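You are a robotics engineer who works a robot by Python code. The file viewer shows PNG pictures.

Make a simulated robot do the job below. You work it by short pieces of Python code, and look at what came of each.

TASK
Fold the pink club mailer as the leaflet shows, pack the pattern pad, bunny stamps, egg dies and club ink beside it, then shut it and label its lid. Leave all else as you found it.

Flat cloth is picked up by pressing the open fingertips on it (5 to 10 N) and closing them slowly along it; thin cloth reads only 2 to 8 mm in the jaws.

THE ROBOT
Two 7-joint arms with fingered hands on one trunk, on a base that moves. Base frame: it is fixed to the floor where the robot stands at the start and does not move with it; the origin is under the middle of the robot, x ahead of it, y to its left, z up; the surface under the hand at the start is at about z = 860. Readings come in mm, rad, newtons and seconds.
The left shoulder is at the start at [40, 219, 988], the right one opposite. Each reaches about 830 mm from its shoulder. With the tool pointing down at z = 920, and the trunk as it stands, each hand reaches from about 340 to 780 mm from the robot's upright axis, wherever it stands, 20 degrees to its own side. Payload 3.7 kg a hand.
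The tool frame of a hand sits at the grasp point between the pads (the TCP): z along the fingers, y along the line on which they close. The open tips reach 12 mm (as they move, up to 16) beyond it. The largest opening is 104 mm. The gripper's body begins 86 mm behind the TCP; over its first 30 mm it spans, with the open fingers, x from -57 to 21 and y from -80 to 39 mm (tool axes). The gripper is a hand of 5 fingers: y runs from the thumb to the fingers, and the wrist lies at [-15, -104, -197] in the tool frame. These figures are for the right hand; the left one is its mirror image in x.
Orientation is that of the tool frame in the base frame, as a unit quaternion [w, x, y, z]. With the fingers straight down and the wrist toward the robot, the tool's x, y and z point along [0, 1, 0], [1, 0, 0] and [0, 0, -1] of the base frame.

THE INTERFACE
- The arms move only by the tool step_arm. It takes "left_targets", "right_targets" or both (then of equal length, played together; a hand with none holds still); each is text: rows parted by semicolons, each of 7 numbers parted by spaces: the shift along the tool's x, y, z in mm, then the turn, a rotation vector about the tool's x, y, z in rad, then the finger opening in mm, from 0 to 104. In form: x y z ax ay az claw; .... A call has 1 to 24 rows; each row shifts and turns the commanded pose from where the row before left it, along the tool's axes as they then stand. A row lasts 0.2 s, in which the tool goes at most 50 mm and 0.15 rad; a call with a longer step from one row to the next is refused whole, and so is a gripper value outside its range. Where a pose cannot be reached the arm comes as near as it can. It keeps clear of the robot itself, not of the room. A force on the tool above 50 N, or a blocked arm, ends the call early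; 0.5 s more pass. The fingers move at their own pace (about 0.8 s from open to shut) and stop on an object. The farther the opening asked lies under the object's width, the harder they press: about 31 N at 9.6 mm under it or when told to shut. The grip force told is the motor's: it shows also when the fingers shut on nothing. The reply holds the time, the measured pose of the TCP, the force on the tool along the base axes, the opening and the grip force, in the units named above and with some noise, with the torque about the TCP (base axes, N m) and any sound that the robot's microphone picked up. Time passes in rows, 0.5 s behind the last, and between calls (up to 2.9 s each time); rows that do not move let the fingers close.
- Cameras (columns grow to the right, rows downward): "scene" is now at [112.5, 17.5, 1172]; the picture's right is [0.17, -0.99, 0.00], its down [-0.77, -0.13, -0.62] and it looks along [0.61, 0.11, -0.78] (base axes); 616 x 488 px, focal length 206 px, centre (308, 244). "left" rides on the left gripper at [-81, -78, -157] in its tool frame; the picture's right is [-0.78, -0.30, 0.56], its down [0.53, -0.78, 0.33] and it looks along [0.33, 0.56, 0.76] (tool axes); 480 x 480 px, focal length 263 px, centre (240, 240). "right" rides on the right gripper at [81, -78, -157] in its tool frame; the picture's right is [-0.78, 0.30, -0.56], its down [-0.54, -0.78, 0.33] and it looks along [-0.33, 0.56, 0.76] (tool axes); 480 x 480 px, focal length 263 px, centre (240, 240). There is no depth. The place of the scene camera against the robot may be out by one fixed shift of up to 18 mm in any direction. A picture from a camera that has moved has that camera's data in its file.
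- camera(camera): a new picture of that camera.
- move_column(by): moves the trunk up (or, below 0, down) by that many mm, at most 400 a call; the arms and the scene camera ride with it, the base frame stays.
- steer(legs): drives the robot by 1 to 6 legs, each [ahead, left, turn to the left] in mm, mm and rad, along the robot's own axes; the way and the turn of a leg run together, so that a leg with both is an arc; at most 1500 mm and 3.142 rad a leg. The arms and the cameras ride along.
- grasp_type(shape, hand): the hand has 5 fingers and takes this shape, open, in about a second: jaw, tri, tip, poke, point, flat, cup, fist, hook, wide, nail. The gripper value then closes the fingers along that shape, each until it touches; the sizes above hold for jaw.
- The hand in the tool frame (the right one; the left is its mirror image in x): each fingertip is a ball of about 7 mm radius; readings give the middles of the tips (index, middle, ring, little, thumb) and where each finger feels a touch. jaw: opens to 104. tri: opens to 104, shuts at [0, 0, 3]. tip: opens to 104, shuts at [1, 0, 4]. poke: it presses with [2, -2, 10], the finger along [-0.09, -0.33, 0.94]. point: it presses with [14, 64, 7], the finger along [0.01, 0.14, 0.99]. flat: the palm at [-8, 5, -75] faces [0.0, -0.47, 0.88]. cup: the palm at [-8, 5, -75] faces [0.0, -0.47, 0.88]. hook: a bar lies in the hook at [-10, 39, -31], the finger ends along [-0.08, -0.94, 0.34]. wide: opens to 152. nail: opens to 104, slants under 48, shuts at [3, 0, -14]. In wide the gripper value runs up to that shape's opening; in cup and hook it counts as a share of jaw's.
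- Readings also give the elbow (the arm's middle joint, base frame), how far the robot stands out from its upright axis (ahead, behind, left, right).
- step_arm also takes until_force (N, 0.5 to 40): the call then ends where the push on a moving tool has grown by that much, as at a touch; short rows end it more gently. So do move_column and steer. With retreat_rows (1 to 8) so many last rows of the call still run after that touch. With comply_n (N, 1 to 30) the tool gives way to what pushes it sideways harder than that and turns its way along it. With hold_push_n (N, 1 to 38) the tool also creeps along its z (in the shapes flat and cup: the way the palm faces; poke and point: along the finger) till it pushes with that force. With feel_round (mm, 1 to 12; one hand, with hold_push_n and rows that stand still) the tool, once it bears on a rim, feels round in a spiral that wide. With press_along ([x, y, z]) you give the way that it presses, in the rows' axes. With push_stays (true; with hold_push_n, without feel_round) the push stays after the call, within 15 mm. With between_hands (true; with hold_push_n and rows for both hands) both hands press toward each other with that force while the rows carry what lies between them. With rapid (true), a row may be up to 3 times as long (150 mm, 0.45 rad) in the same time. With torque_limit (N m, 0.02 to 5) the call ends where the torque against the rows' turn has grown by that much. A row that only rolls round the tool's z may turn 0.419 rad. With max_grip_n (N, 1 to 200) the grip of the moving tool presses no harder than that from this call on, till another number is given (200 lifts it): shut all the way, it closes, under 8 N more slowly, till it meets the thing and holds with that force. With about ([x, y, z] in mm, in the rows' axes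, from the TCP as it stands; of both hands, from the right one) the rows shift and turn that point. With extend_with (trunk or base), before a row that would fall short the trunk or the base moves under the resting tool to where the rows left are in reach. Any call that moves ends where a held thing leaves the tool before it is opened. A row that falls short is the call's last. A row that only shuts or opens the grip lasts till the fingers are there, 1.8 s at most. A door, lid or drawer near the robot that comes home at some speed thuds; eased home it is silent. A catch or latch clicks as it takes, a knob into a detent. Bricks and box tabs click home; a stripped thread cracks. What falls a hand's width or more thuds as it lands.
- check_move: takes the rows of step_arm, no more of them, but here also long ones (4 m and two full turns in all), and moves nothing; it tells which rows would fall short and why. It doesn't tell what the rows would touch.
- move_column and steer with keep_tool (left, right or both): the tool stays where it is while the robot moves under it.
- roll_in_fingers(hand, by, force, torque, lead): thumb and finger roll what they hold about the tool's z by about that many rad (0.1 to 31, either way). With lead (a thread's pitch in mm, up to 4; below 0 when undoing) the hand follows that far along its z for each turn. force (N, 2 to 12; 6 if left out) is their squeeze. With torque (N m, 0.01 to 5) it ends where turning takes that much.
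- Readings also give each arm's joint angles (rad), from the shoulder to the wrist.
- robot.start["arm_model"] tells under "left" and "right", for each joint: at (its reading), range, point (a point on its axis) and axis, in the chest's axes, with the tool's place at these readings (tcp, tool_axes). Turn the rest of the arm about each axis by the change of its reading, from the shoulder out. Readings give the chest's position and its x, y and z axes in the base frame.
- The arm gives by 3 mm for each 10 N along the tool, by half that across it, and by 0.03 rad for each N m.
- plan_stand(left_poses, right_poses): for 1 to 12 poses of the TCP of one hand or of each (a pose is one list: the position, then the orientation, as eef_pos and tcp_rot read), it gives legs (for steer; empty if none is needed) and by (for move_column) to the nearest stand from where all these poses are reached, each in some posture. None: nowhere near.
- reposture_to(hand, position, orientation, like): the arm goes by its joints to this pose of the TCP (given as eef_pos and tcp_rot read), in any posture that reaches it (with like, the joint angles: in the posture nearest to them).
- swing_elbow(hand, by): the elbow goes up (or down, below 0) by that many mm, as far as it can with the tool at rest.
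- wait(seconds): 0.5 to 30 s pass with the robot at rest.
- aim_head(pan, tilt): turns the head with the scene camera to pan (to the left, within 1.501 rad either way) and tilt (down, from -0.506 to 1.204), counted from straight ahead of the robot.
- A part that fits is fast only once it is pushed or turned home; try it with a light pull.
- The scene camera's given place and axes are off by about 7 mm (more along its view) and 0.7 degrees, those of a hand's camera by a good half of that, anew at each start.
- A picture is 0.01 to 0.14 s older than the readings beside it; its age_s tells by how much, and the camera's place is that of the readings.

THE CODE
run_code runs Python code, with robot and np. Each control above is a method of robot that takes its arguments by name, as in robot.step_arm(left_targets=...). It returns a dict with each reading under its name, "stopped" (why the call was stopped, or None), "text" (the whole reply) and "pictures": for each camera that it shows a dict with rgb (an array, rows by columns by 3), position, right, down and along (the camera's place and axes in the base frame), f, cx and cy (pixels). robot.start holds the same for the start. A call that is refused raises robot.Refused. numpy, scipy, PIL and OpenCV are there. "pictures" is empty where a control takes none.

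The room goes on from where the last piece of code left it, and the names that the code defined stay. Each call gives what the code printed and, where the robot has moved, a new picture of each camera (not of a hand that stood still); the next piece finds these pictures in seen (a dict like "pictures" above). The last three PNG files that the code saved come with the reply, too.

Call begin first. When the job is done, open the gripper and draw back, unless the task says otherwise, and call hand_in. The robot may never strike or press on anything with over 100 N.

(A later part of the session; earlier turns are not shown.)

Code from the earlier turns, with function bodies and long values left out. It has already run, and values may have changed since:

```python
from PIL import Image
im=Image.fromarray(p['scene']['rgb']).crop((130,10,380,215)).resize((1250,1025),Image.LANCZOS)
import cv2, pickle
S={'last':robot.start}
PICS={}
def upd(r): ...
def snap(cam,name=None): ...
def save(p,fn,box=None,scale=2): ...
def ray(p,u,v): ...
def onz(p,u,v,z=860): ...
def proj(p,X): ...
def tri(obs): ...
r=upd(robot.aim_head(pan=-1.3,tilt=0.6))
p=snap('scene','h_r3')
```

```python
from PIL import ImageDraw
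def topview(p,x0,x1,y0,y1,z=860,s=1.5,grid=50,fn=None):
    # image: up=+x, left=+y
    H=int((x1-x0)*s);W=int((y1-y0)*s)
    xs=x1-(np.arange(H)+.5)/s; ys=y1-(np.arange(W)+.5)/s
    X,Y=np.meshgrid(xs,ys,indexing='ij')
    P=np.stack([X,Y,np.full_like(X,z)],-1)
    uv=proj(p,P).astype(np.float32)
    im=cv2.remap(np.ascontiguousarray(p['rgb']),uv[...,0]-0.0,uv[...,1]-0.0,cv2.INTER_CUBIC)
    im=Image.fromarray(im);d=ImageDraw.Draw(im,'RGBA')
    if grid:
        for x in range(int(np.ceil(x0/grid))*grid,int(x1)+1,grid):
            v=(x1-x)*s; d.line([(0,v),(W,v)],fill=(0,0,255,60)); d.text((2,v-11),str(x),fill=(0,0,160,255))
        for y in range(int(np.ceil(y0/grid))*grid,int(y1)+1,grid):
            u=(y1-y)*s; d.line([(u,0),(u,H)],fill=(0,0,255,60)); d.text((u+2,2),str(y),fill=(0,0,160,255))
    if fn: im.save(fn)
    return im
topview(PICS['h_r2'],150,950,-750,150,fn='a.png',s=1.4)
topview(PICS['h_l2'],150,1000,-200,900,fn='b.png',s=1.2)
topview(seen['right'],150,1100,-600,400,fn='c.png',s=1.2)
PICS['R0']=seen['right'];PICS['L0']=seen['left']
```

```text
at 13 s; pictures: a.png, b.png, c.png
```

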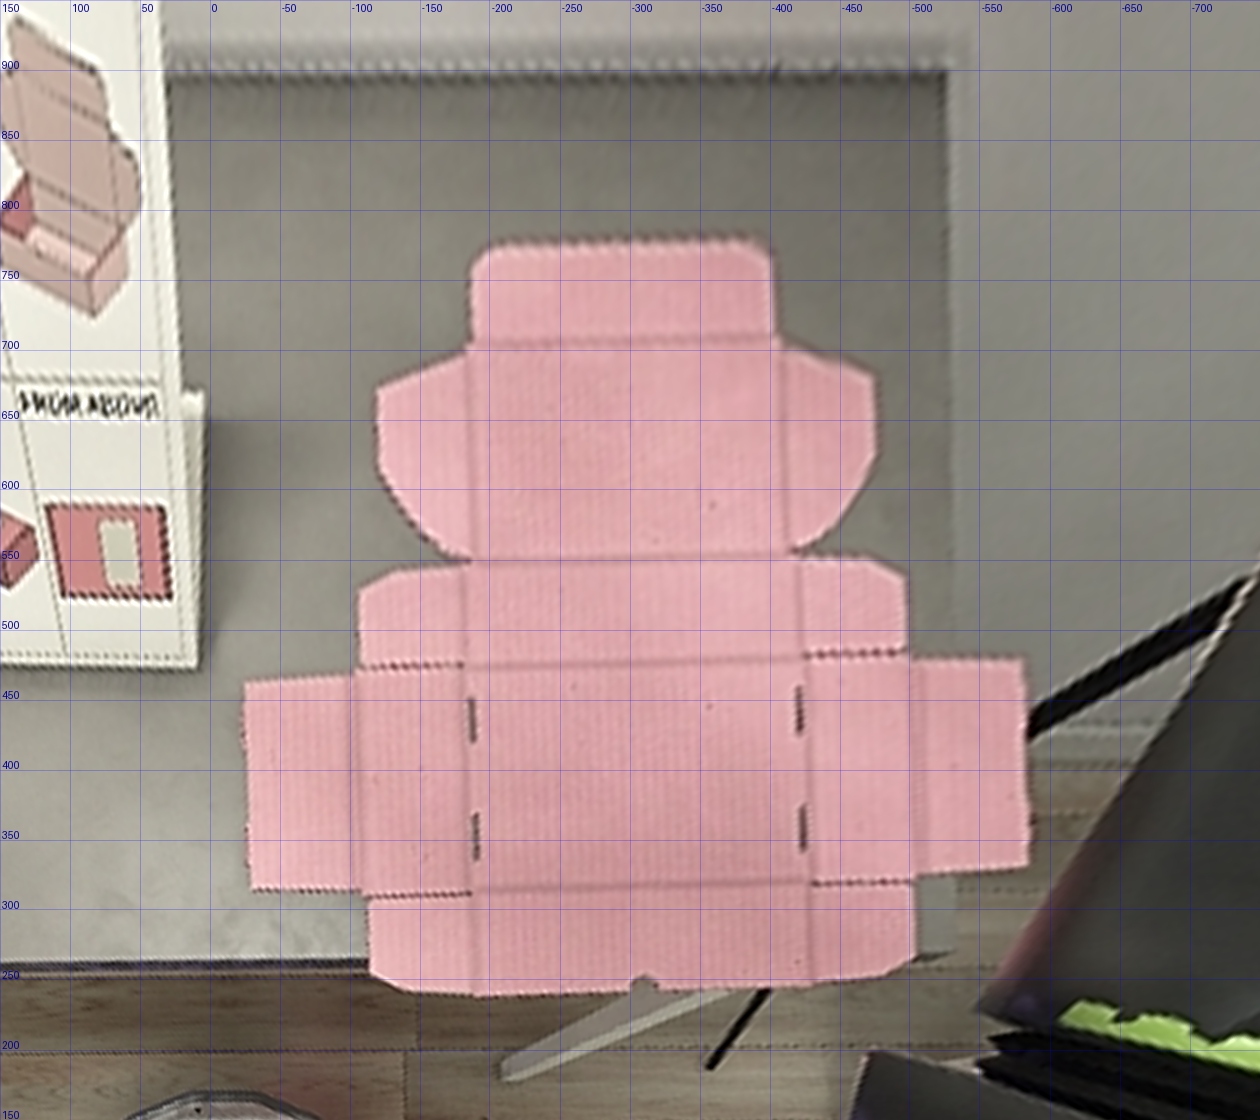

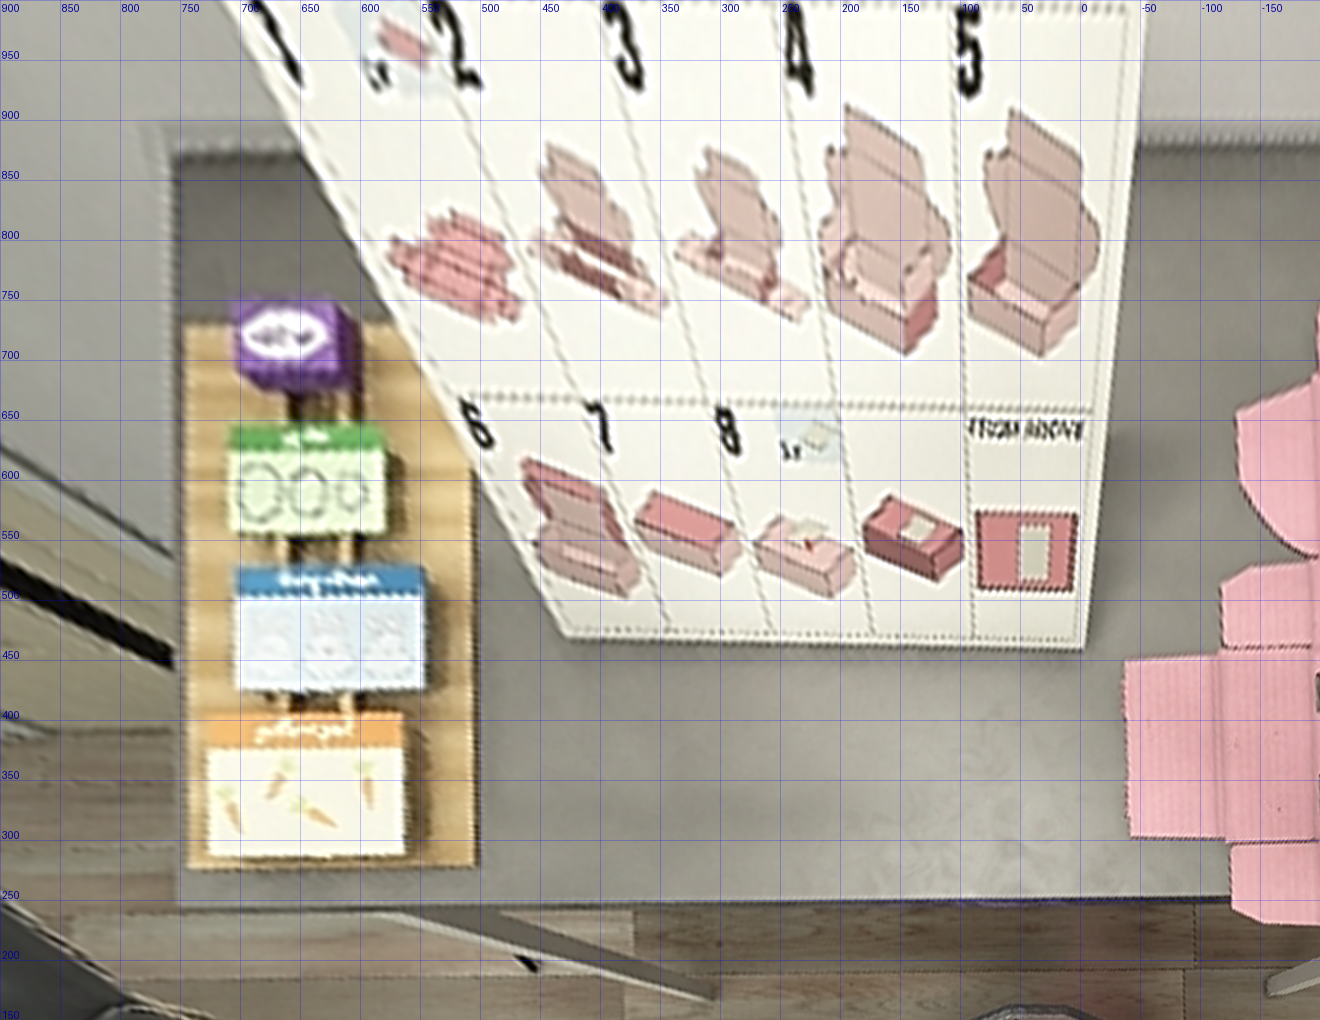

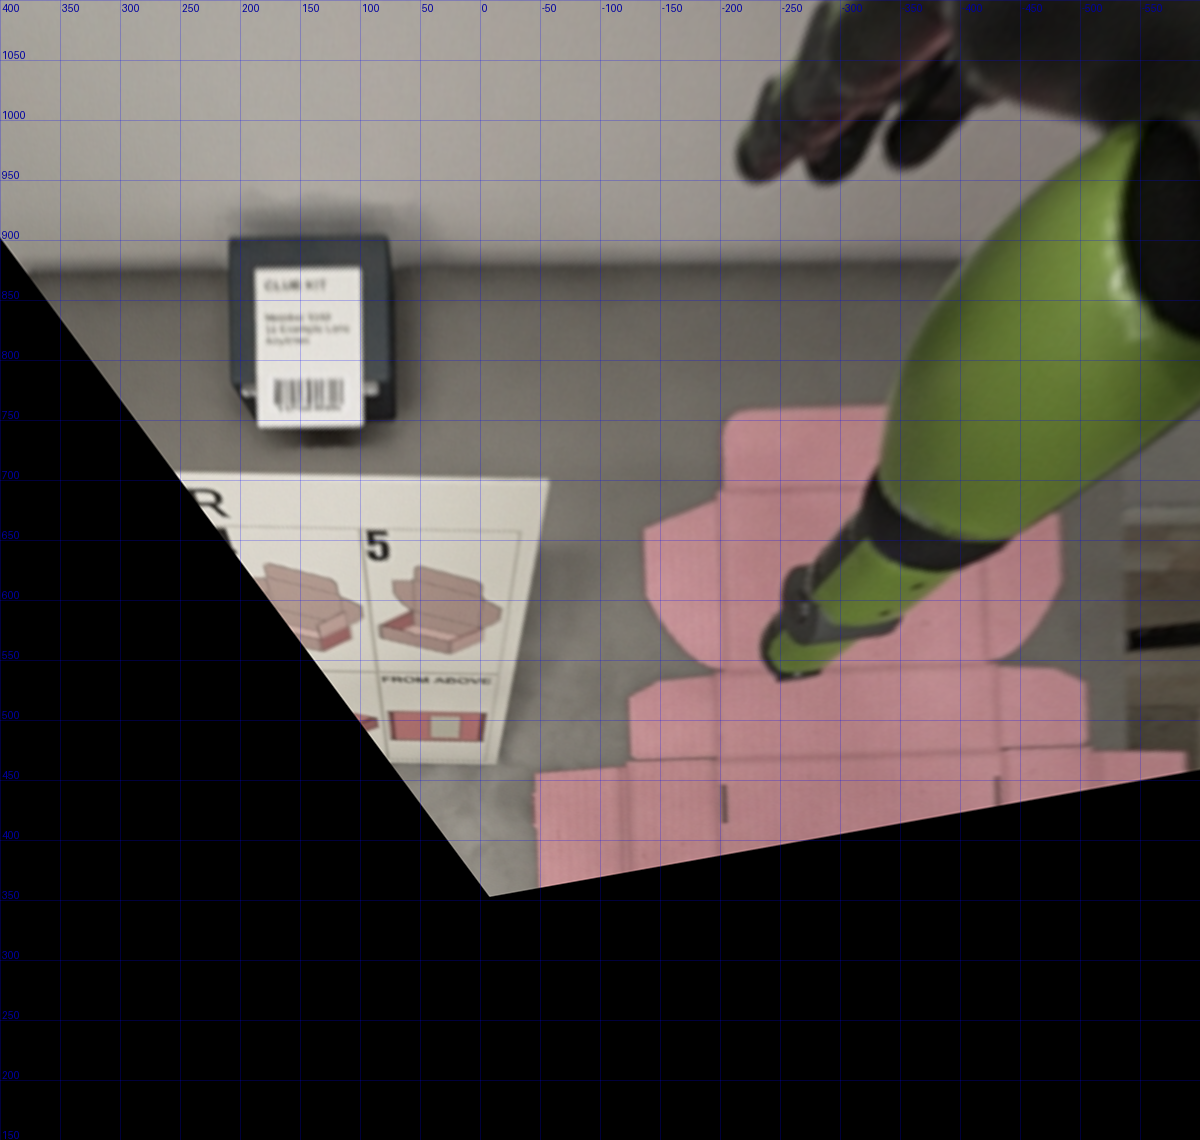

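```python
lib='''
import numpy as np
from scipy.spatial.transform import Rotation as Rot, Slerp
from scipy.optimize import least_squares
def q2R(q): return Rot.from_quat([q[1],q[2],q[3],q[0]]).as_matrix()
def R2q(R):
    x,y,z,w=Rot.from_matrix(R).as_quat(); return [float(w),float(x),float(y),float(z)]
def rv(v): return Rot.from_rotvec(np.array(v,float)).as_matrix()
def Rx(d): return rv([np.radians(d),0,0])
def Ry(d): return rv([0,np.radians(d),0])
def Rz(d): return rv([0,0,np.radians(d)])
DOWN=np.array([[0,1,0],[1,0,0],[0,0,-1.]])
def unit(v): v=np.array(v,float); return v/np.linalg.norm(v)
def Rzy(z,y):
    z=unit(z); y=np.array(y,float); y=unit(y-z*(y@z)); return np.stack([np.cross(y,z),y,z],1)
def pose(h):
    r=S['last']; return np.array(r[h+'_eef_pos'],float), q2R(r[h+'_tcp_rot'])
AM=robot.start['arm_model']
def chest():
    r=S['last']; return np.array(r['chest position'],float), np.array(r['chest axes'],float).T
def fk_c(h,q):
    m=AM[h]; R=np.eye(3); t=np.zeros(3); pts=[]
    for i in range(7):
        a=np.array(m['axis'][i]); p=np.array(m['point'][i]); pts.append(R@p+t)
        Ri=rv(a/np.linalg.norm(a)*(q[i]-m['at'][i])); t=R@(p-Ri@p)+t; R=R@Ri
    return R@np.array(m['tcp'])+t, R@np.array(m['tool_axes']).T, np.array(pts)
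def fk(h,q,ch=None):
    c,C=ch or chest(); p,R,pts=fk_c(h,q); return c+C@p, C@R, c+pts@C.T
def ik(h,P,R,q0=None,ch=None,margin=0.06,w=0.3):
    rg=np.array(AM[h]['range']); lo=rg[:,0]+margin; hi=rg[:,1]-margin
    if q0 is None: q0=S['last'][h+'_joint angles']
    q0=np.clip(np.array(q0,float),lo+1e-3,hi-1e-3); ch=ch or chest()
    def f(q):
        p,r,_=fk(h,q,ch); return np.r_[p-P,200*Rot.from_matrix(r@R.T).as_rotvec(),w*(q-q0)]
    s=least_squares(f,q0,bounds=(lo,hi),max_nfev=80); e=f(s.x)
    return s.x, np.linalg.norm(e[:3]), np.linalg.norm(e[3:6])/200
def st(r=None,hands=('left','right')):
    r=r or S['last']
    print('t',r['t'],'stopped:',r.get('stopped'))
    for h in hands:
        R=q2R(r[h+'_tcp_rot'])
        print(' ',h,r[h+'_eef_pos'],'z',np.round(R[:,2],2),'y',np.round(R[:,1],2),'F',r[h+'_contact_force'],'w',r[h+'_gripper_width'],'g',r[h+'_grasp_force'],r[h+'_shape'])
        print('     q',r[h+'_joint angles'],'elb',r[h+'_elbow'])
    known=('eef_pos','tcp_rot','contact_force','moment','gripper_width','grasp_force','shape','fingertips','joint angles','elbow')
    for k,v in r.items():
        if k in('stopped','text','t','pictures','arm_model','trunk travel left (down, up)','robot x, y, heading','stands out','chest position','chest axes','head pan, tilt'): continue
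        if any(k==h+'_'+s for h in('left','right') for s in known): continue
        print('  *',k,v)
GR={'left':104,'right':104}
def path_rows(p0,R0,wps,step=30,rstep=0.12):
    """wps: list of (pos,R,grip[,n]); returns list of absolute poses"""
    out=[];p,R=p0,R0
    for w in wps:
        P,Q,g=np.array(w[0],float),w[1],w[2]
        v=Rot.from_matrix(R.T@Q).as_rotvec()
        n=max(1,int(np.ceil(max(np.linalg.norm(P-p)/step,np.linalg.norm(v)/rstep)-1e-6)))
        if len(w)>3 and w[3]: n=max(w[3],int(np.ceil(max(np.linalg.norm(P-p)/49,np.linalg.norm(v)/0.148))))
        for i in range(1,n+1): out.append((p+(P-p)*i/n,R@rv(v*i/n),g))
        p,R=P,Q
    return out
def rel_rows(p,R,ps):
    rows=[]
    for P,Q,g in ps:
        d=R.T@(P-p); v=Rot.from_matrix(R.T@Q).as_rotvec()
        rows.append('%.3f %.3f %.3f %.5f %.5f %.5f %.1f'%(*d,*v,g)); p,R=P,Q
    return rows
'''
open('lib.py','w').write(lib); exec(lib)
r=upd(robot.wait(seconds=0.5)); st()
for h in('left','right'):
    print(fk(h,r[h+'_joint angles'])[0],r[h+'_eef_pos'])
    print(fk(h,r[h+'_joint angles'])[2])
print(r['text'])
# test of commanded pose behaviour
r=upd(robot.step_arm(left_targets='0 0 0 0 0 0 104')); st()
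r=upd(robot.step_arm(left_targets='0 0 0 0 0 0 104')); st()
print(robot.check_move(left_targets='0 -100 100 0.5 0 0 104')['text'])
```

```text
t 13.3 stopped: None
  left [455.8, 374.3, 1234.6] z [-0. -0. -1.] y [ 1. -0. -0.] F [0.2, -0.3, -0.3] w 103.7 g 0.1 jaw
     q [1.312, 1.002, -0.375, 1.789, 1.185, -2.0, 0.426] elb [217.4, 481.8, 1189.1]
  right [588.0, -49.7, 1282.1] z [-0.  0. -1.] y [ 1.  0. -0.] F [-0.3, -0.5, 0.7] w 103.6 g 0.1 jaw
     q [2.007, 0.241, -1.375, 1.134, -1.817, 1.614, -2.274] elb [322.1, -275.1, 1352.9]
  * left_mean force [-0.02, -0.17, 0.06]
  * right_mean force [0.31, -0.21, 0.23]
[ 455.547  373.121 1236.742] [455.8, 374.3, 1234.6]
[[  42.303  150.301 1217.569]
 [  42.303  218.801 1217.566]
 [  91.879  299.012 1204.347]
 [ 218.121  482.126 1190.05 ]
 [ 269.283  462.665 1268.722]
 [ 351.295  387.927 1434.064]
 [ 384.347  387.971 1390.151]]
[ 587.046  -50.392 1284.341] [588.0, -49.7, 1282.1]
[[  42.301 -150.899 1217.521]
 [  42.301 -219.4   1217.524]
 [ 126.08  -242.106 1256.524]
 [ 324.215 -276.081 1352.939]
 [ 385.014 -217.065 1397.625]
 [ 482.685  -65.264 1481.73 ]
 [ 515.741  -65.31  1437.721]]
t: 13.3
left_eef_pos: [455.8, 374.3, 1234.6]
left_tcp_rot: [0.0, 0.707, 0.707, -0.001]
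left_contact_force: [0.2, -0.3, -0.3]
left_mean force: [-0.02, -0.17, 0.06]
left_moment: [0.0, 0.02, -0.01]
left_gripper_width: 103.7
left_grasp_force: 0.1
left_shape: jaw
left_fingertips: [[-6.0, 58.3, 2.8], [11.3, 58.5, 4.0], [28.4, 59.9, -1.0], [43.1, 56.4, -19.1], [0.4, -59.6, 2.1]]
left_joint angles: [1.312, 1.002, -0.375, 1.789, 1.185, -2.0, 0.426]
left_elbow: [217.4, 481.8, 1189.1]
right_eef_pos: [588.0, -49.7, 1282.1]
right_tcp_rot: [-0.001, 0.707, 0.707, -0.001]
right_contact_force: [-0.3, -0.5, 0.7]
right_mean force: [0.31, -0.21, 0.23]
right_moment: [0.0, 0.02, -0.02]
right_gripper_width: 103.6
right_grasp_force: 0.1
right_shape: jaw
right_fingertips: [[6.5, 58.0, 3.2], [-10.7, 59.0, 3.3], [-28.1, 59.0, -0.2], [-42.5, 56.7, -19.7], [0.1, -59.2, 2.2]]
right_joint angles: [2.007, 0.241, -1.375, 1.134, -1.817, 1.614, -2.274]
right_elbow: [322.1, -275.1, 1352.9]
trunk travel left (down, up): [-455.0, 16.0]
robot x, y, heading: [0.6, -1.0, 0.002]
stands out: [664.0, 303.0, 560.0, 347.0]
chest position: [4.0, 1.2, 1217.0]
chest axes: [[1.0, 0.0, -0.0028], [0.0, 1.0, -0.0015], [0.0028, 0.0015, 1.0]]
head pan, tilt: [-1.299, 0.599]
t 14.3 stopped: None
  left [454.8, 374.6, 1234.8] z [-0. -0. -1.] y [ 1. -0. -0.] F [-0.8, -0.5, -0.4] w 103.7 g 0.1 jaw
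     q [1.312, 1.004, -0.372, 1.796, 1.189, -2.004, 0.431] elb [215.8, 486.2, 1191.6]
  right [587.9, -49.8, 1282.1] z [-0.  0. -1.] y [ 1.  0. -0.] F [0.5, 0.6, 0.0] w 103.6 g 0.1 jaw
     q [2.007, 0.241, -1.375, 1.134, -1.817, 1.614, -2.274] elb [320.9, -276.8, 1354.7]
  * left_mean force [-0.05, 0.07, -0.27]
  * right_mean force [-0.08, -0.11, 0.17]
  * left joints allow a turn about the tool's z of [1.571, -2.094]
t 14.5 stopped: None
  left [454.7, 374.6, 1234.8] z [-0. -0. -1.] y [ 1. -0. -0.] F [0.0, 0.6, 0.5] w 103.7 g 0.1 jaw
     q [1.312, 1.004, -0.372, 1.796, 1.189, -2.004, 0.431] elb [215.8, 486.2, 1191.6]
  right [588.0, -49.8, 1282.1] z [-0.  0. -1.] y [ 1.  0. -0.] F [0.8, 0.7, 0.7] w 103.6 g 0.0 jaw
     q [2.007, 0.241, -1.375, 1.134, -1.817, 1.614, -2.274] elb [320.9, -276.8, 1354.7]
  * left_mean force [-0.27, -0.08, 0.28]
  * right_mean force [0.15, 0.3, -0.12]
  * left joints allow a turn about the tool's z of [1.571, -2.094]
every row is in reach
left fingertips at the last pose, as now bent (base frame): [[405.0, 368.0, 1105.0], [405.0, 385.0, 1103.0], [408.0, 402.0, 1106.0], [414.0, 417.0, 1125.0], [303.0, 374.0, 1162.0]]
at 15 s; pictures: scene
```

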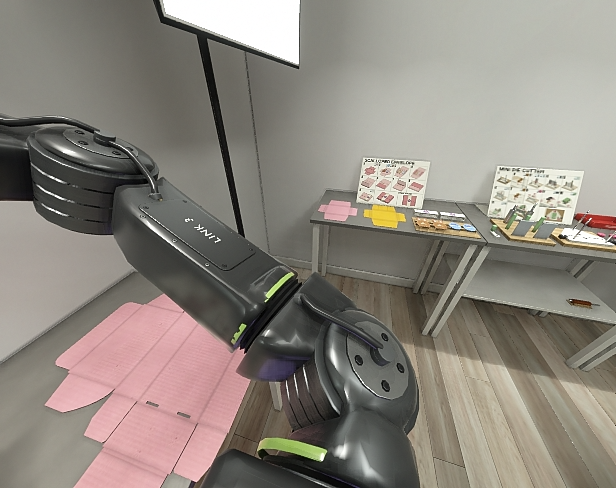

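```python
P0=robot.start['pictures']
# top right corner
print(tri([(P0['scene'],373,23),(P0['right'],277,194),(PICS['R0'],151,282),(PICS['h_r2'],363/2,312/2),(PICS['h_l2'],925/2,363/2)]))
print(tri([(P0['scene'],139,16),(P0['left'],60,81),(PICS['L0'],232,209),(PICS['h_l2'],612/2,263/2)]))
print(tri([(P0['scene'],343,208),(P0['right'],64,423),(PICS['R0'],54,394),(PICS['h_r2'],466/2,532/2),(PICS['h_l2'],793/2,577/2)]))
print(tri([(P0['scene'],165,185),(P0['left'],283,310),(PICS['L0'],335,326),(PICS['h_l2'],562/2,450/2)]))
save(PICS['R0'],'a.png',(30,130,170,250),7)
save(PICS['L0'],'b.png',(300,50,440,170),7)
save(P0['left'],'c.png',(100,0,480,320),3.3)
```

```text
(array([ 604.441,   -5.897, 1134.253]), [array([ 2.3, -1.1]), array([  0. , -15.7]), array([-8.6,  0.7]), array([4.6, 0.7]), array([ 0.9, -0.7])])
(array([ 608.382,  403.983, 1133.291]), [array([5.7, 1.6]), array([-16. ,   0.4]), array([0.1, 5.8]), array([1.9, 0.6])])
(array([461.173,  -3.485, 869.213]), [array([ 1.7, -0. ]), array([-12.1,  -0.9]), array([-3.6, -0.2]), array([ 4.4, -0.4]), array([ 1. , -2.2])])
(array([461.652, 406.679, 878.803]), [array([ 4.9, -0.6]), array([-3.8,  7.2]), array([0. , 5.6]), array([ 2.4, -1. ])])
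at 15 s; pictures: a.png, b.png, c.png
```

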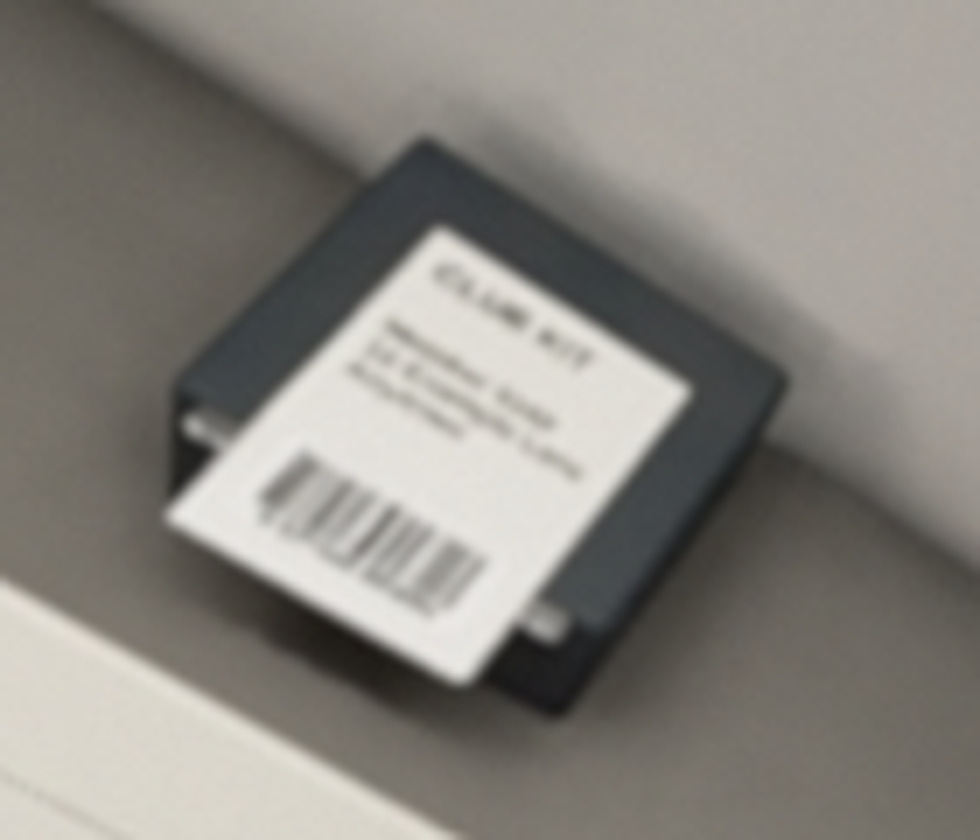

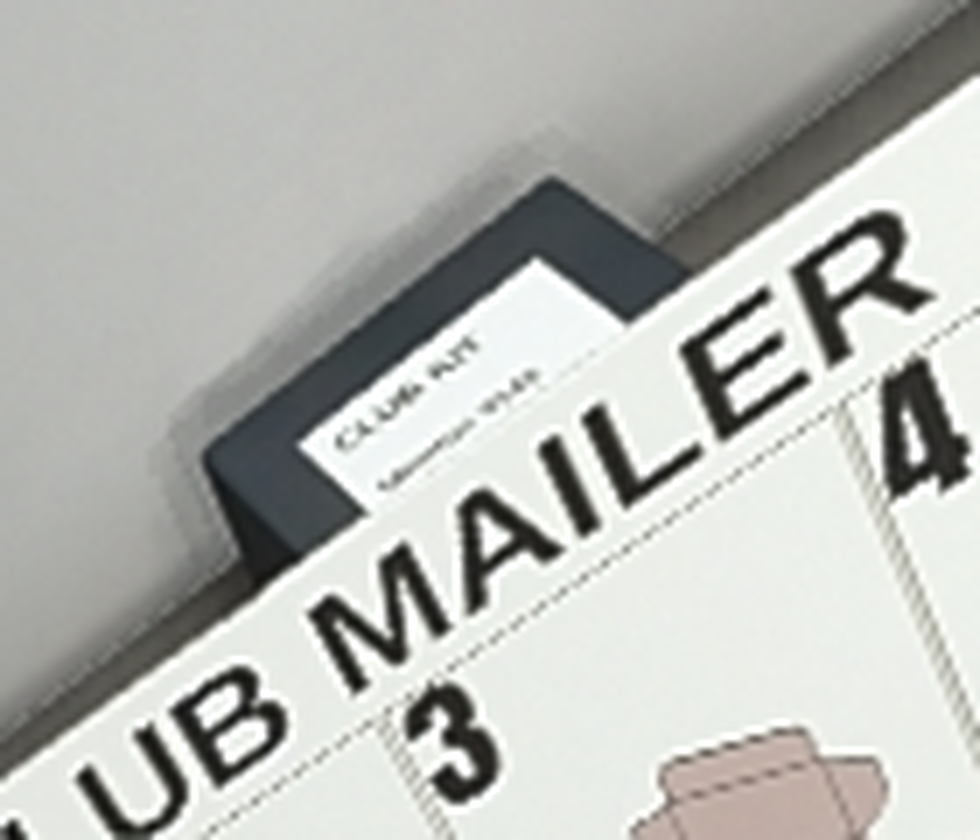

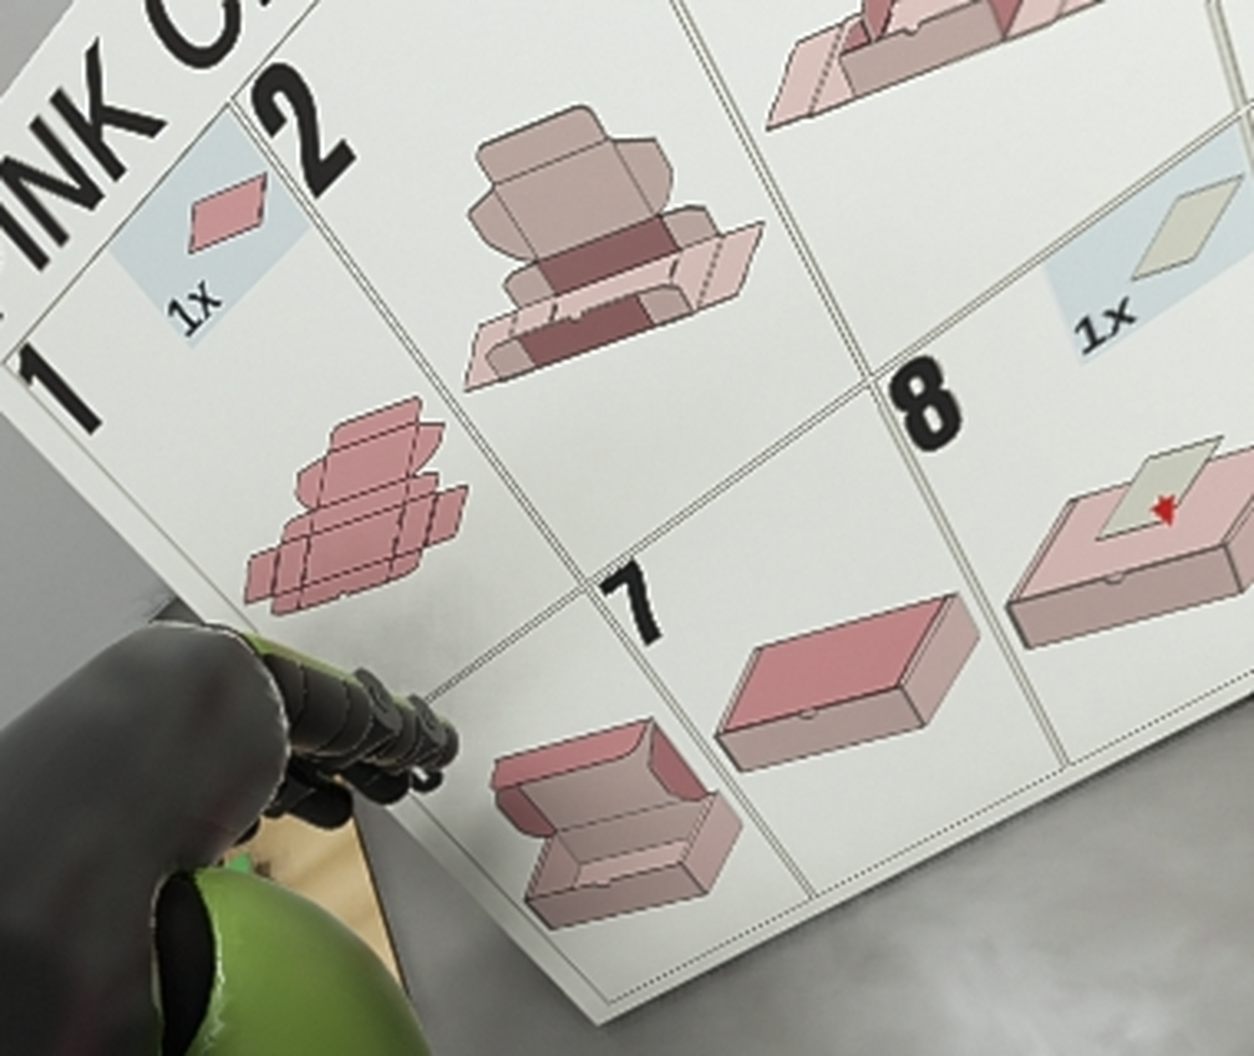

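```python
lib2='''
CMD={}
def sync(h=None):
    for k in ([h] if h else ['left','right']): CMD[k]=pose(k)
def go(left=None,right=None,step=30,rstep=0.12,quiet=False,fresh=False,**kw):
    """left/right: list of waypoints (pos,R,grip[,n])"""
    W={'left':left,'right':right}; hs=[h for h in W if W[h]]
    for h in hs:
        if fresh or h not in CMD: sync(h)
    ps={h:path_rows(*CMD[h],W[h],step,rstep) for h in hs}
    n=max(len(ps[h]) for h in hs)
    for h in hs: ps[h]+= [ps[h][-1]]*(n-len(ps[h]))
    k=int(np.ceil(n/24)); m=int(np.ceil(n/k))
    for i in range(0,n,m):
        a={h+'_targets':';'.join(rel_rows(*CMD[h],ps[h][i:i+m])) for h in hs}
        r=upd(robot.step_arm(**a,**kw))
        for h in hs:
            l=ps[h][i:i+m][-1]; CMD[h]=(l[0],l[1]); GR[h]=l[2]
        if r['stopped'] or any(x in kw for x in('hold_push_n','comply_n')):
            for h in hs: sync(h)
            if r['stopped']: break
    if not quiet: st(r,hs)
    for h in hs:
        e=pose(h)[0]-ps[h][-1][0]; er=np.linalg.norm(Rot.from_matrix(pose(h)[1].T@ps[h][-1][1]).as_rotvec())
        if np.linalg.norm(e)>2.5 or er>0.03: print('  !',h,'off by',np.round(e,1),round(er,3))
    return r
def chk(h,wps,step=45):
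    ps=path_rows(*pose(h),wps,4000,3.0)
    r=robot.check_move(**{h+'_targets':';'.join(rel_rows(*pose(h),ps))}); return r['text']
def repo(h,P,R,like=None,quiet=False):
    kw={} if like is None else {'like':[float(x) for x in like]}
    r=upd(robot.reposture_to(hand=h,position=[float(x) for x in P],orientation=R2q(R),**kw)); sync()
    if not quiet: st(r,[h])
    return r
def drive(*legs,**kw):
    r=upd(robot.steer(legs=[[float(x) for x in l] for l in legs],**kw)); sync(); print('base',r['robot x, y, heading'],r['stopped']); return r
def col(by,**kw):
    r=upd(robot.move_column(by=float(by),**kw)); sync(); print('chest',r['chest position'],r['stopped']); return r
def head(p,t): return upd(robot.aim_head(pan=p,tilt=t))
def shape(h,s):
    r=upd(robot.grasp_type(shape=s,hand=h)); print(h,s,r[h+'_fingertips'],r[h+'_gripper_width'],r['stopped']); GR[h]=152 if s=='wide' else 104; return r
def tips(h):
    p,R=pose(h); return p+np.array(S['last'][h+'_fingertips'])@R.T
CAMT={'left':(np.array([-81,-78,-157.]),np.array([[-0.78,-0.30,0.56],[0.53,-0.78,0.33],[0.33,0.56,0.76]]).T),
      'right':(np.array([81,-78,-157.]),np.array([[-0.78,0.30,-0.56],[-0.54,-0.78,0.33],[-0.33,0.56,0.76]]).T)}
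def orth(M):
    u,s,vt=np.linalg.svd(M); return u@vt
def campose(h,C,along,roll=0,up=(0,0,1)):
    """tool pose that puts the camera at C looking along; roll deg about view"""
    a=unit(along); r_=unit(np.cross(a,up)); d=np.cross(a,r_)
    M=np.stack([r_,d,a],1)@Rz(roll); R=M@orth(CAMT[h][1]).T
    return np.array(C,float)-R@CAMT[h][0],R
def bestik(h,P,R,n=12,ch=None,seed=0):
    rg=np.array(AM[h]['range']); rs=np.random.RandomState(seed); out=[]
    for i in range(n):
        q0=S['last'][h+'_joint angles'] if i==0 else rg[:,0]+(rg[:,1]-rg[:,0])*(0.15+0.7*rs.rand(7))
        q,e,er=ik(h,P,R,q0,ch,w=0.05)
        if e<2 and er<0.02: out.append((round(float(np.min(np.minimum(q-rg[:,0],rg[:,1]-q))),2),np.round(q,2),np.round(fk(h,q,ch)[2][3])))
    return out
'''
open('lib2.py','w').write(lib2); exec(lib2)
drive([-150,0,0])
LN=unit([-0.88,0,0.47]); LP=np.array([461,0,862.])
for roll in(-30,0,30):
    P,R=campose('left',np.array([533,110,998])+LN*275,-LN,roll)
    T=P+np.array(S['last']['left_fingertips'])@R.T
    print(roll,P,R[:,2],R[:,1],'dist',(T-LP)@LN,T[:,2])
    print(ik('left',P,R))
```

```text
base [-150.2, -0.3, -0.0] None
-30 [ 443.965   91.453 1011.896] [ 0.667 -0.648 -0.368] [0.737 0.645 0.201] dist [ 53.112  46.325  43.661  54.498 117.031] [1028.03  1011.924  998.524  991.14   998.781]
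(array([ 0.299,  0.23 , -0.403,  1.905, -0.196, -0.774,  1.669]), np.float64(0.042178552472418286), np.float64(6.205235516413281e-05))
0 [ 441.47   108.782 1007.225] [ 0.515 -0.556 -0.653] [0.856 0.296 0.423] dist [ 53.112  46.325  43.661  54.498 117.031] [1033.853 1022.285 1015.397 1016.492  980.367]
(array([ 0.436,  0.449, -0.469,  1.911,  0.176, -0.825,  1.15 ]), np.float64(0.01031651209123572), np.float64(1.8901947957488278e-05))
30 [ 443.391  126.437 1010.822] [ 0.405 -0.315 -0.858] [ 0.877 -0.132  0.462] dist [ 53.112  46.325  43.661  54.498 117.031] [1036.704 1031.916 1033.05  1043.697  981.38 ]
(array([ 0.659,  0.603, -0.611,  1.868,  0.479, -0.935,  0.68 ]), np.float64(0.006396187708518594), np.float64(1.5118321163389287e-05))
at 16 s; pictures: scene, right, left
```

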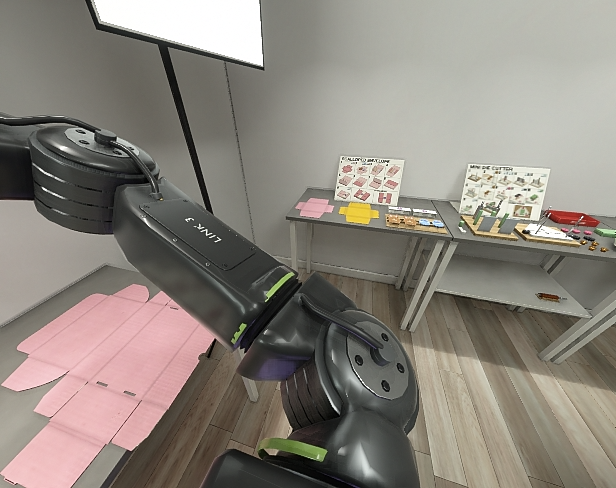

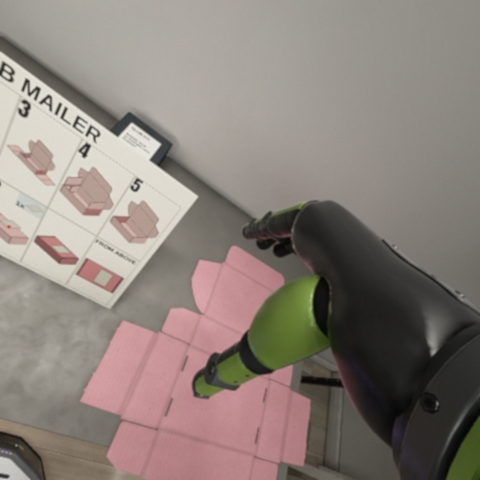

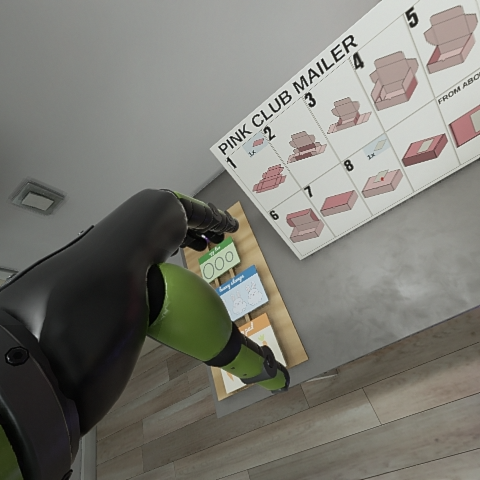

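```python
CAL=[]
def keep(cam,name=None):
    p=snap(cam,name); q=dict(p); q['cam']=cam; q['base']=S['last']['robot x, y, heading']; q['r']={k:v for k,v in S['last'].items() if k not in('pictures','text')}; CAL.append(q); return q
head(0.2,0.8)
keep('left');keep('right')
shape('left','fist')
P,R=campose('left',np.array([533,200,998])+LN*340,-LN,0)
go(left=[(P,R,0)]); a=keep('left')
P,R=campose('left',np.array([505,120,945])+LN*245,-LN,0)
print(P)
go(left=[(P,R,0)]); b=keep('left'); save(b,'a.png',scale=2.5)
P,R=campose('left',np.array([540,170,1010])+LN*245,-LN,0)
go(left=[(P,R,0)]); c=keep('left'); save(c,'b.png',scale=2.5)
keep('scene')
```

```text
left fist [[-6.3, -5.7, -53.2], [8.9, -6.6, -54.1], [25.2, -10.2, -59.3], [38.7, -11.1, -61.7], [-20.7, 22.0, -19.8]] 0.0 None
t 22.5 stopped: None
  left [385.4, 198.4, 1036.5] z [ 0.52 -0.56 -0.65] y [0.85 0.3  0.43] F [-0.6, 0.3, 0.1] w 95.9 g 0.1 fist
     q [0.255, 0.777, -0.272, 2.15, 0.412, -0.796, 1.185] elb [-31.6, 437.5, 1001.4]
  * left joints allow a turn about the tool's z of [0.698, -2.094]
[439.932 118.782 940.092]
t 24.5 stopped: None
  left [442.9, 117.7, 938.9] z [ 0.52 -0.56 -0.65] y [0.86 0.3  0.42] F [-0.5, 0.2, 0.0] w 95.9 g 0.1 fist
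     q [0.312, 0.421, -0.445, 1.796, 0.122, -0.621, 1.114] elb [0.4, 342.8, 940.4]
  * left joints allow a turn about the tool's z of [5.585, -1.745]
  ! left off by [ 3.  -1.1 -1.2] 0.002
t 26.1 stopped: None
  left [477.2, 168.6, 1003.2] z [ 0.52 -0.56 -0.65] y [0.86 0.3  0.42] F [-0.1, -0.8, 0.6] w 95.9 g 0.1 fist
     q [0.501, 0.588, -0.454, 1.77, 0.382, -0.677, 1.082] elb [32.5, 387.0, 988.4]
  * left joints allow a turn about the tool's z of [0.524, -2.618]
  ! left off by [ 2.3 -0.2 -1.9] 0.002
at 26 s; pictures: scene, left, a.png, b.png
```

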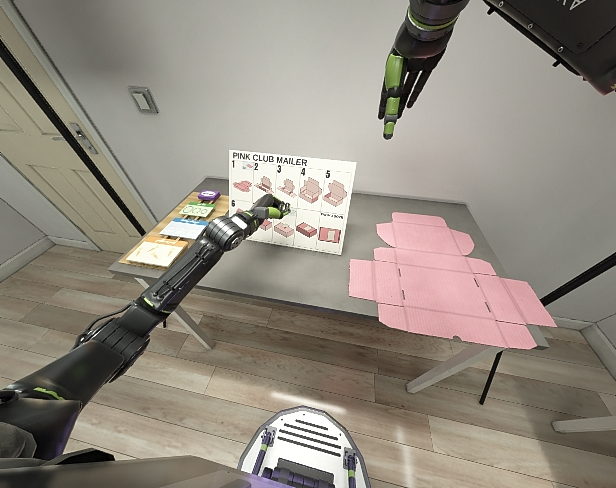

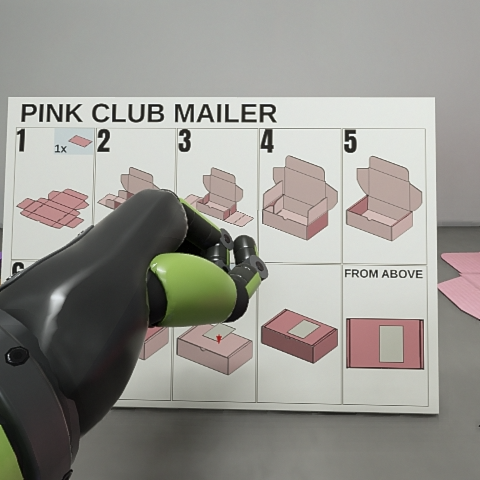

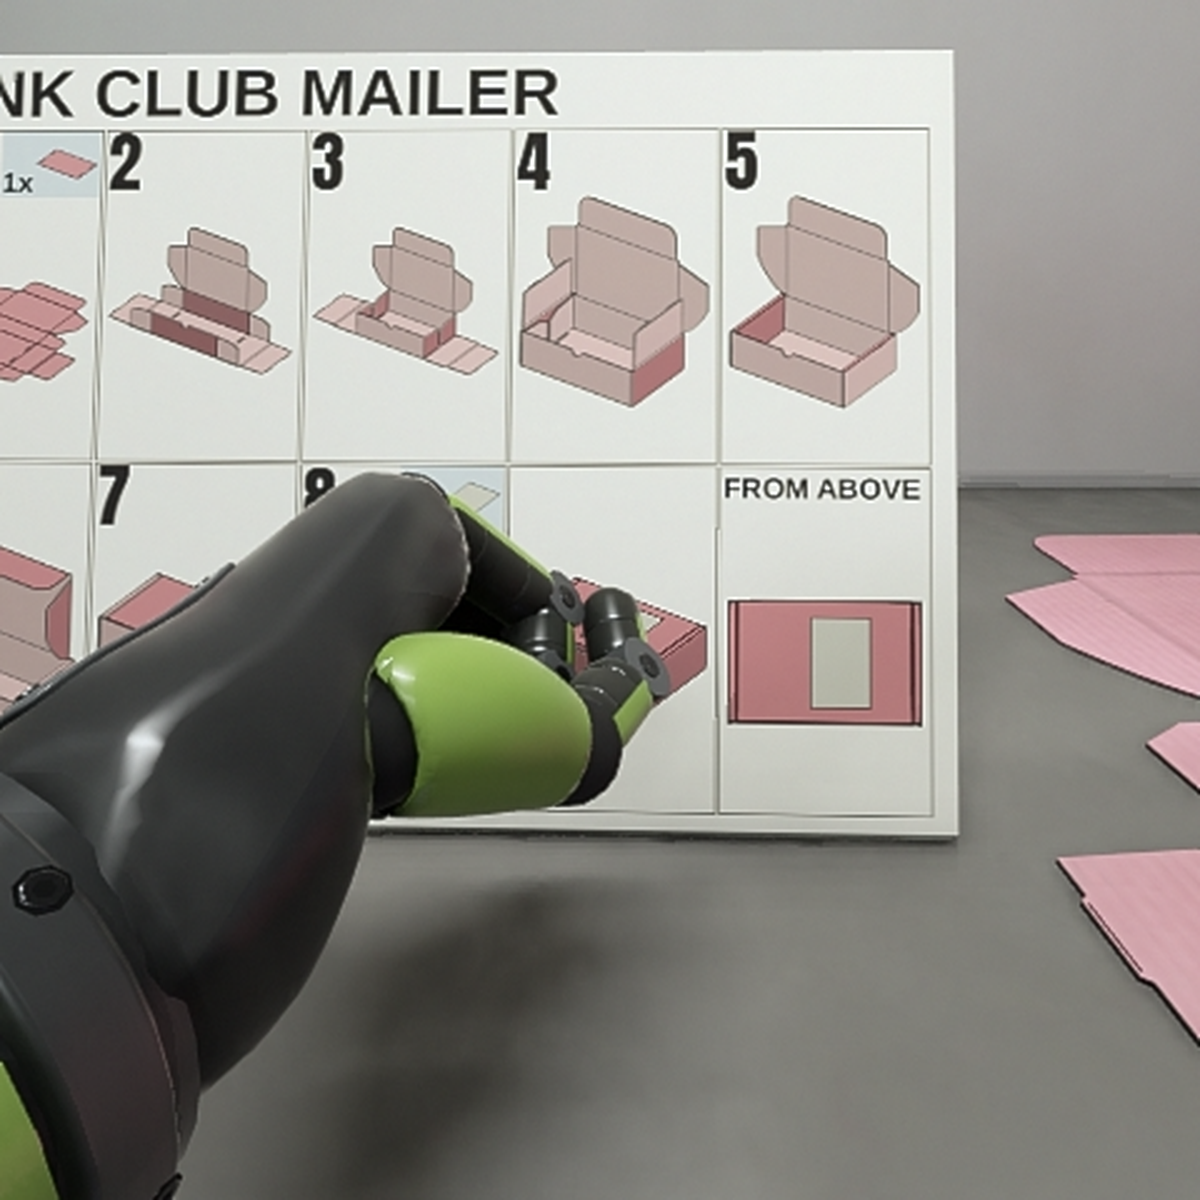

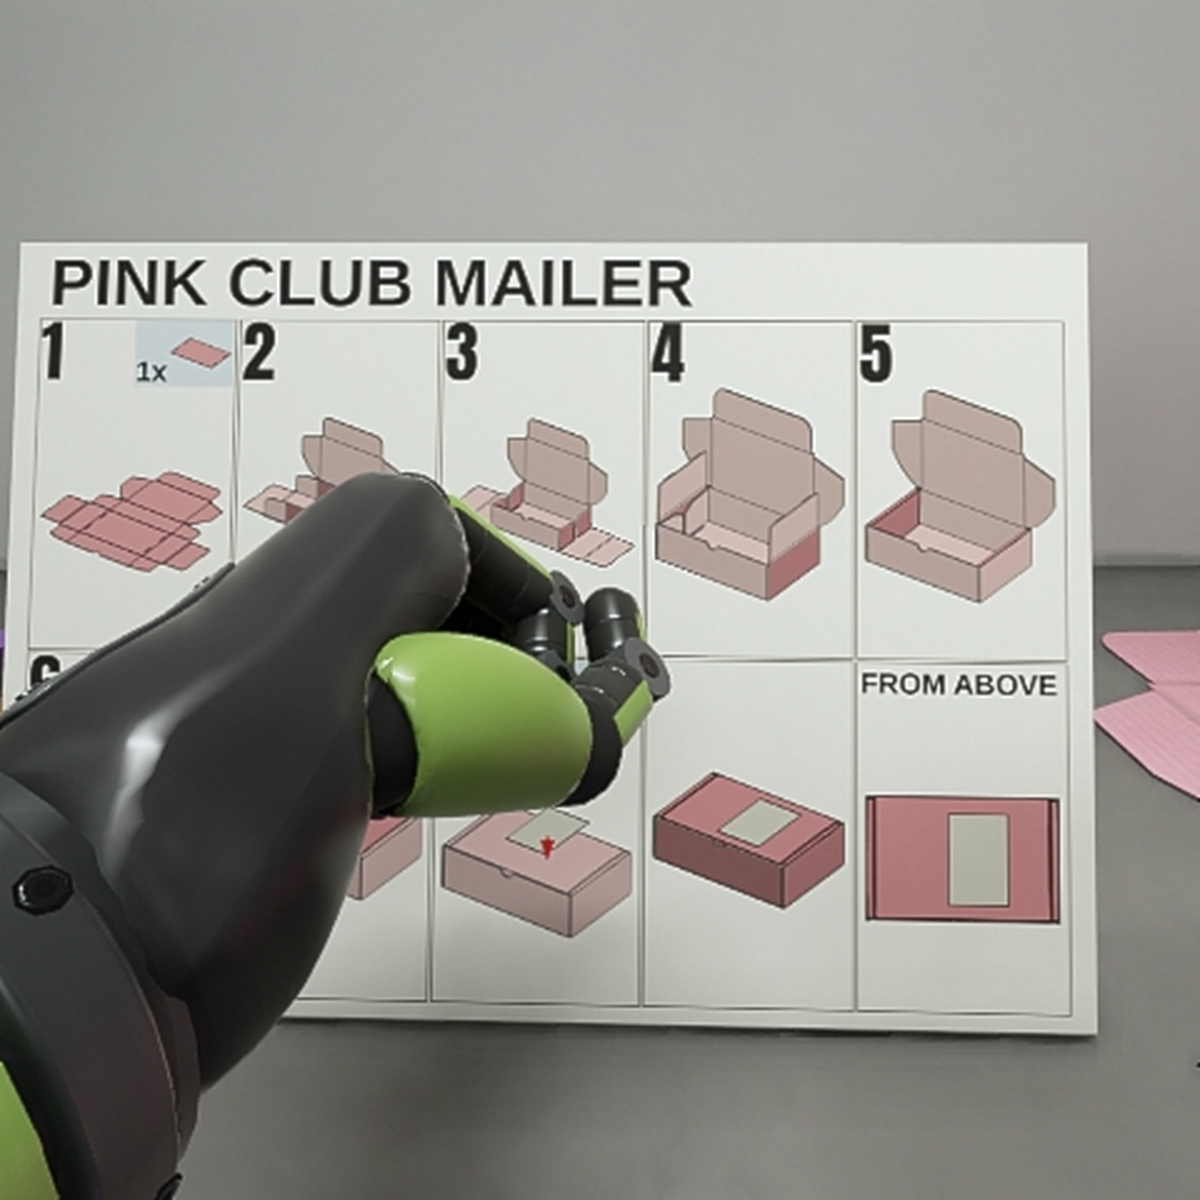

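```python
P,R=campose('left',np.array([520,150,975])+LN*205,-LN,0)
print((P-LP)@LN)
go(left=[(P,R,0)],fresh=True,quiet=True); a=keep('left'); save(a,'a.png',(30,30,480,240),3.5)
P,R=campose('left',np.array([500,400,935])+LN*215,-LN,0)
go(left=[(P,R,0)],fresh=True); b=keep('left'); save(b,'b.png',(200,100,480,340),5)
```

```text
16.27525490921024
  ! left off by [-1.7  1.5  2.2] 0.002
t 30.6 stopped: None
  left [461.6, 394.4, 915.7] z [ 0.51 -0.55 -0.66] y [0.86 0.3  0.42] F [1.3, 1.0, -0.3] w 95.9 g 0.0 fist
     q [0.944, 1.157, -1.428, 1.292, 0.897, 0.239, 1.206] elb [12.3, 501.8, 1132.7]
  * left joints allow a turn about the tool's z of [0.873, -0.175]
  ! left off by [ 0.2 -4.4 -0.3] 0.007
at 31 s; pictures: scene, left, a.png, b.png
```

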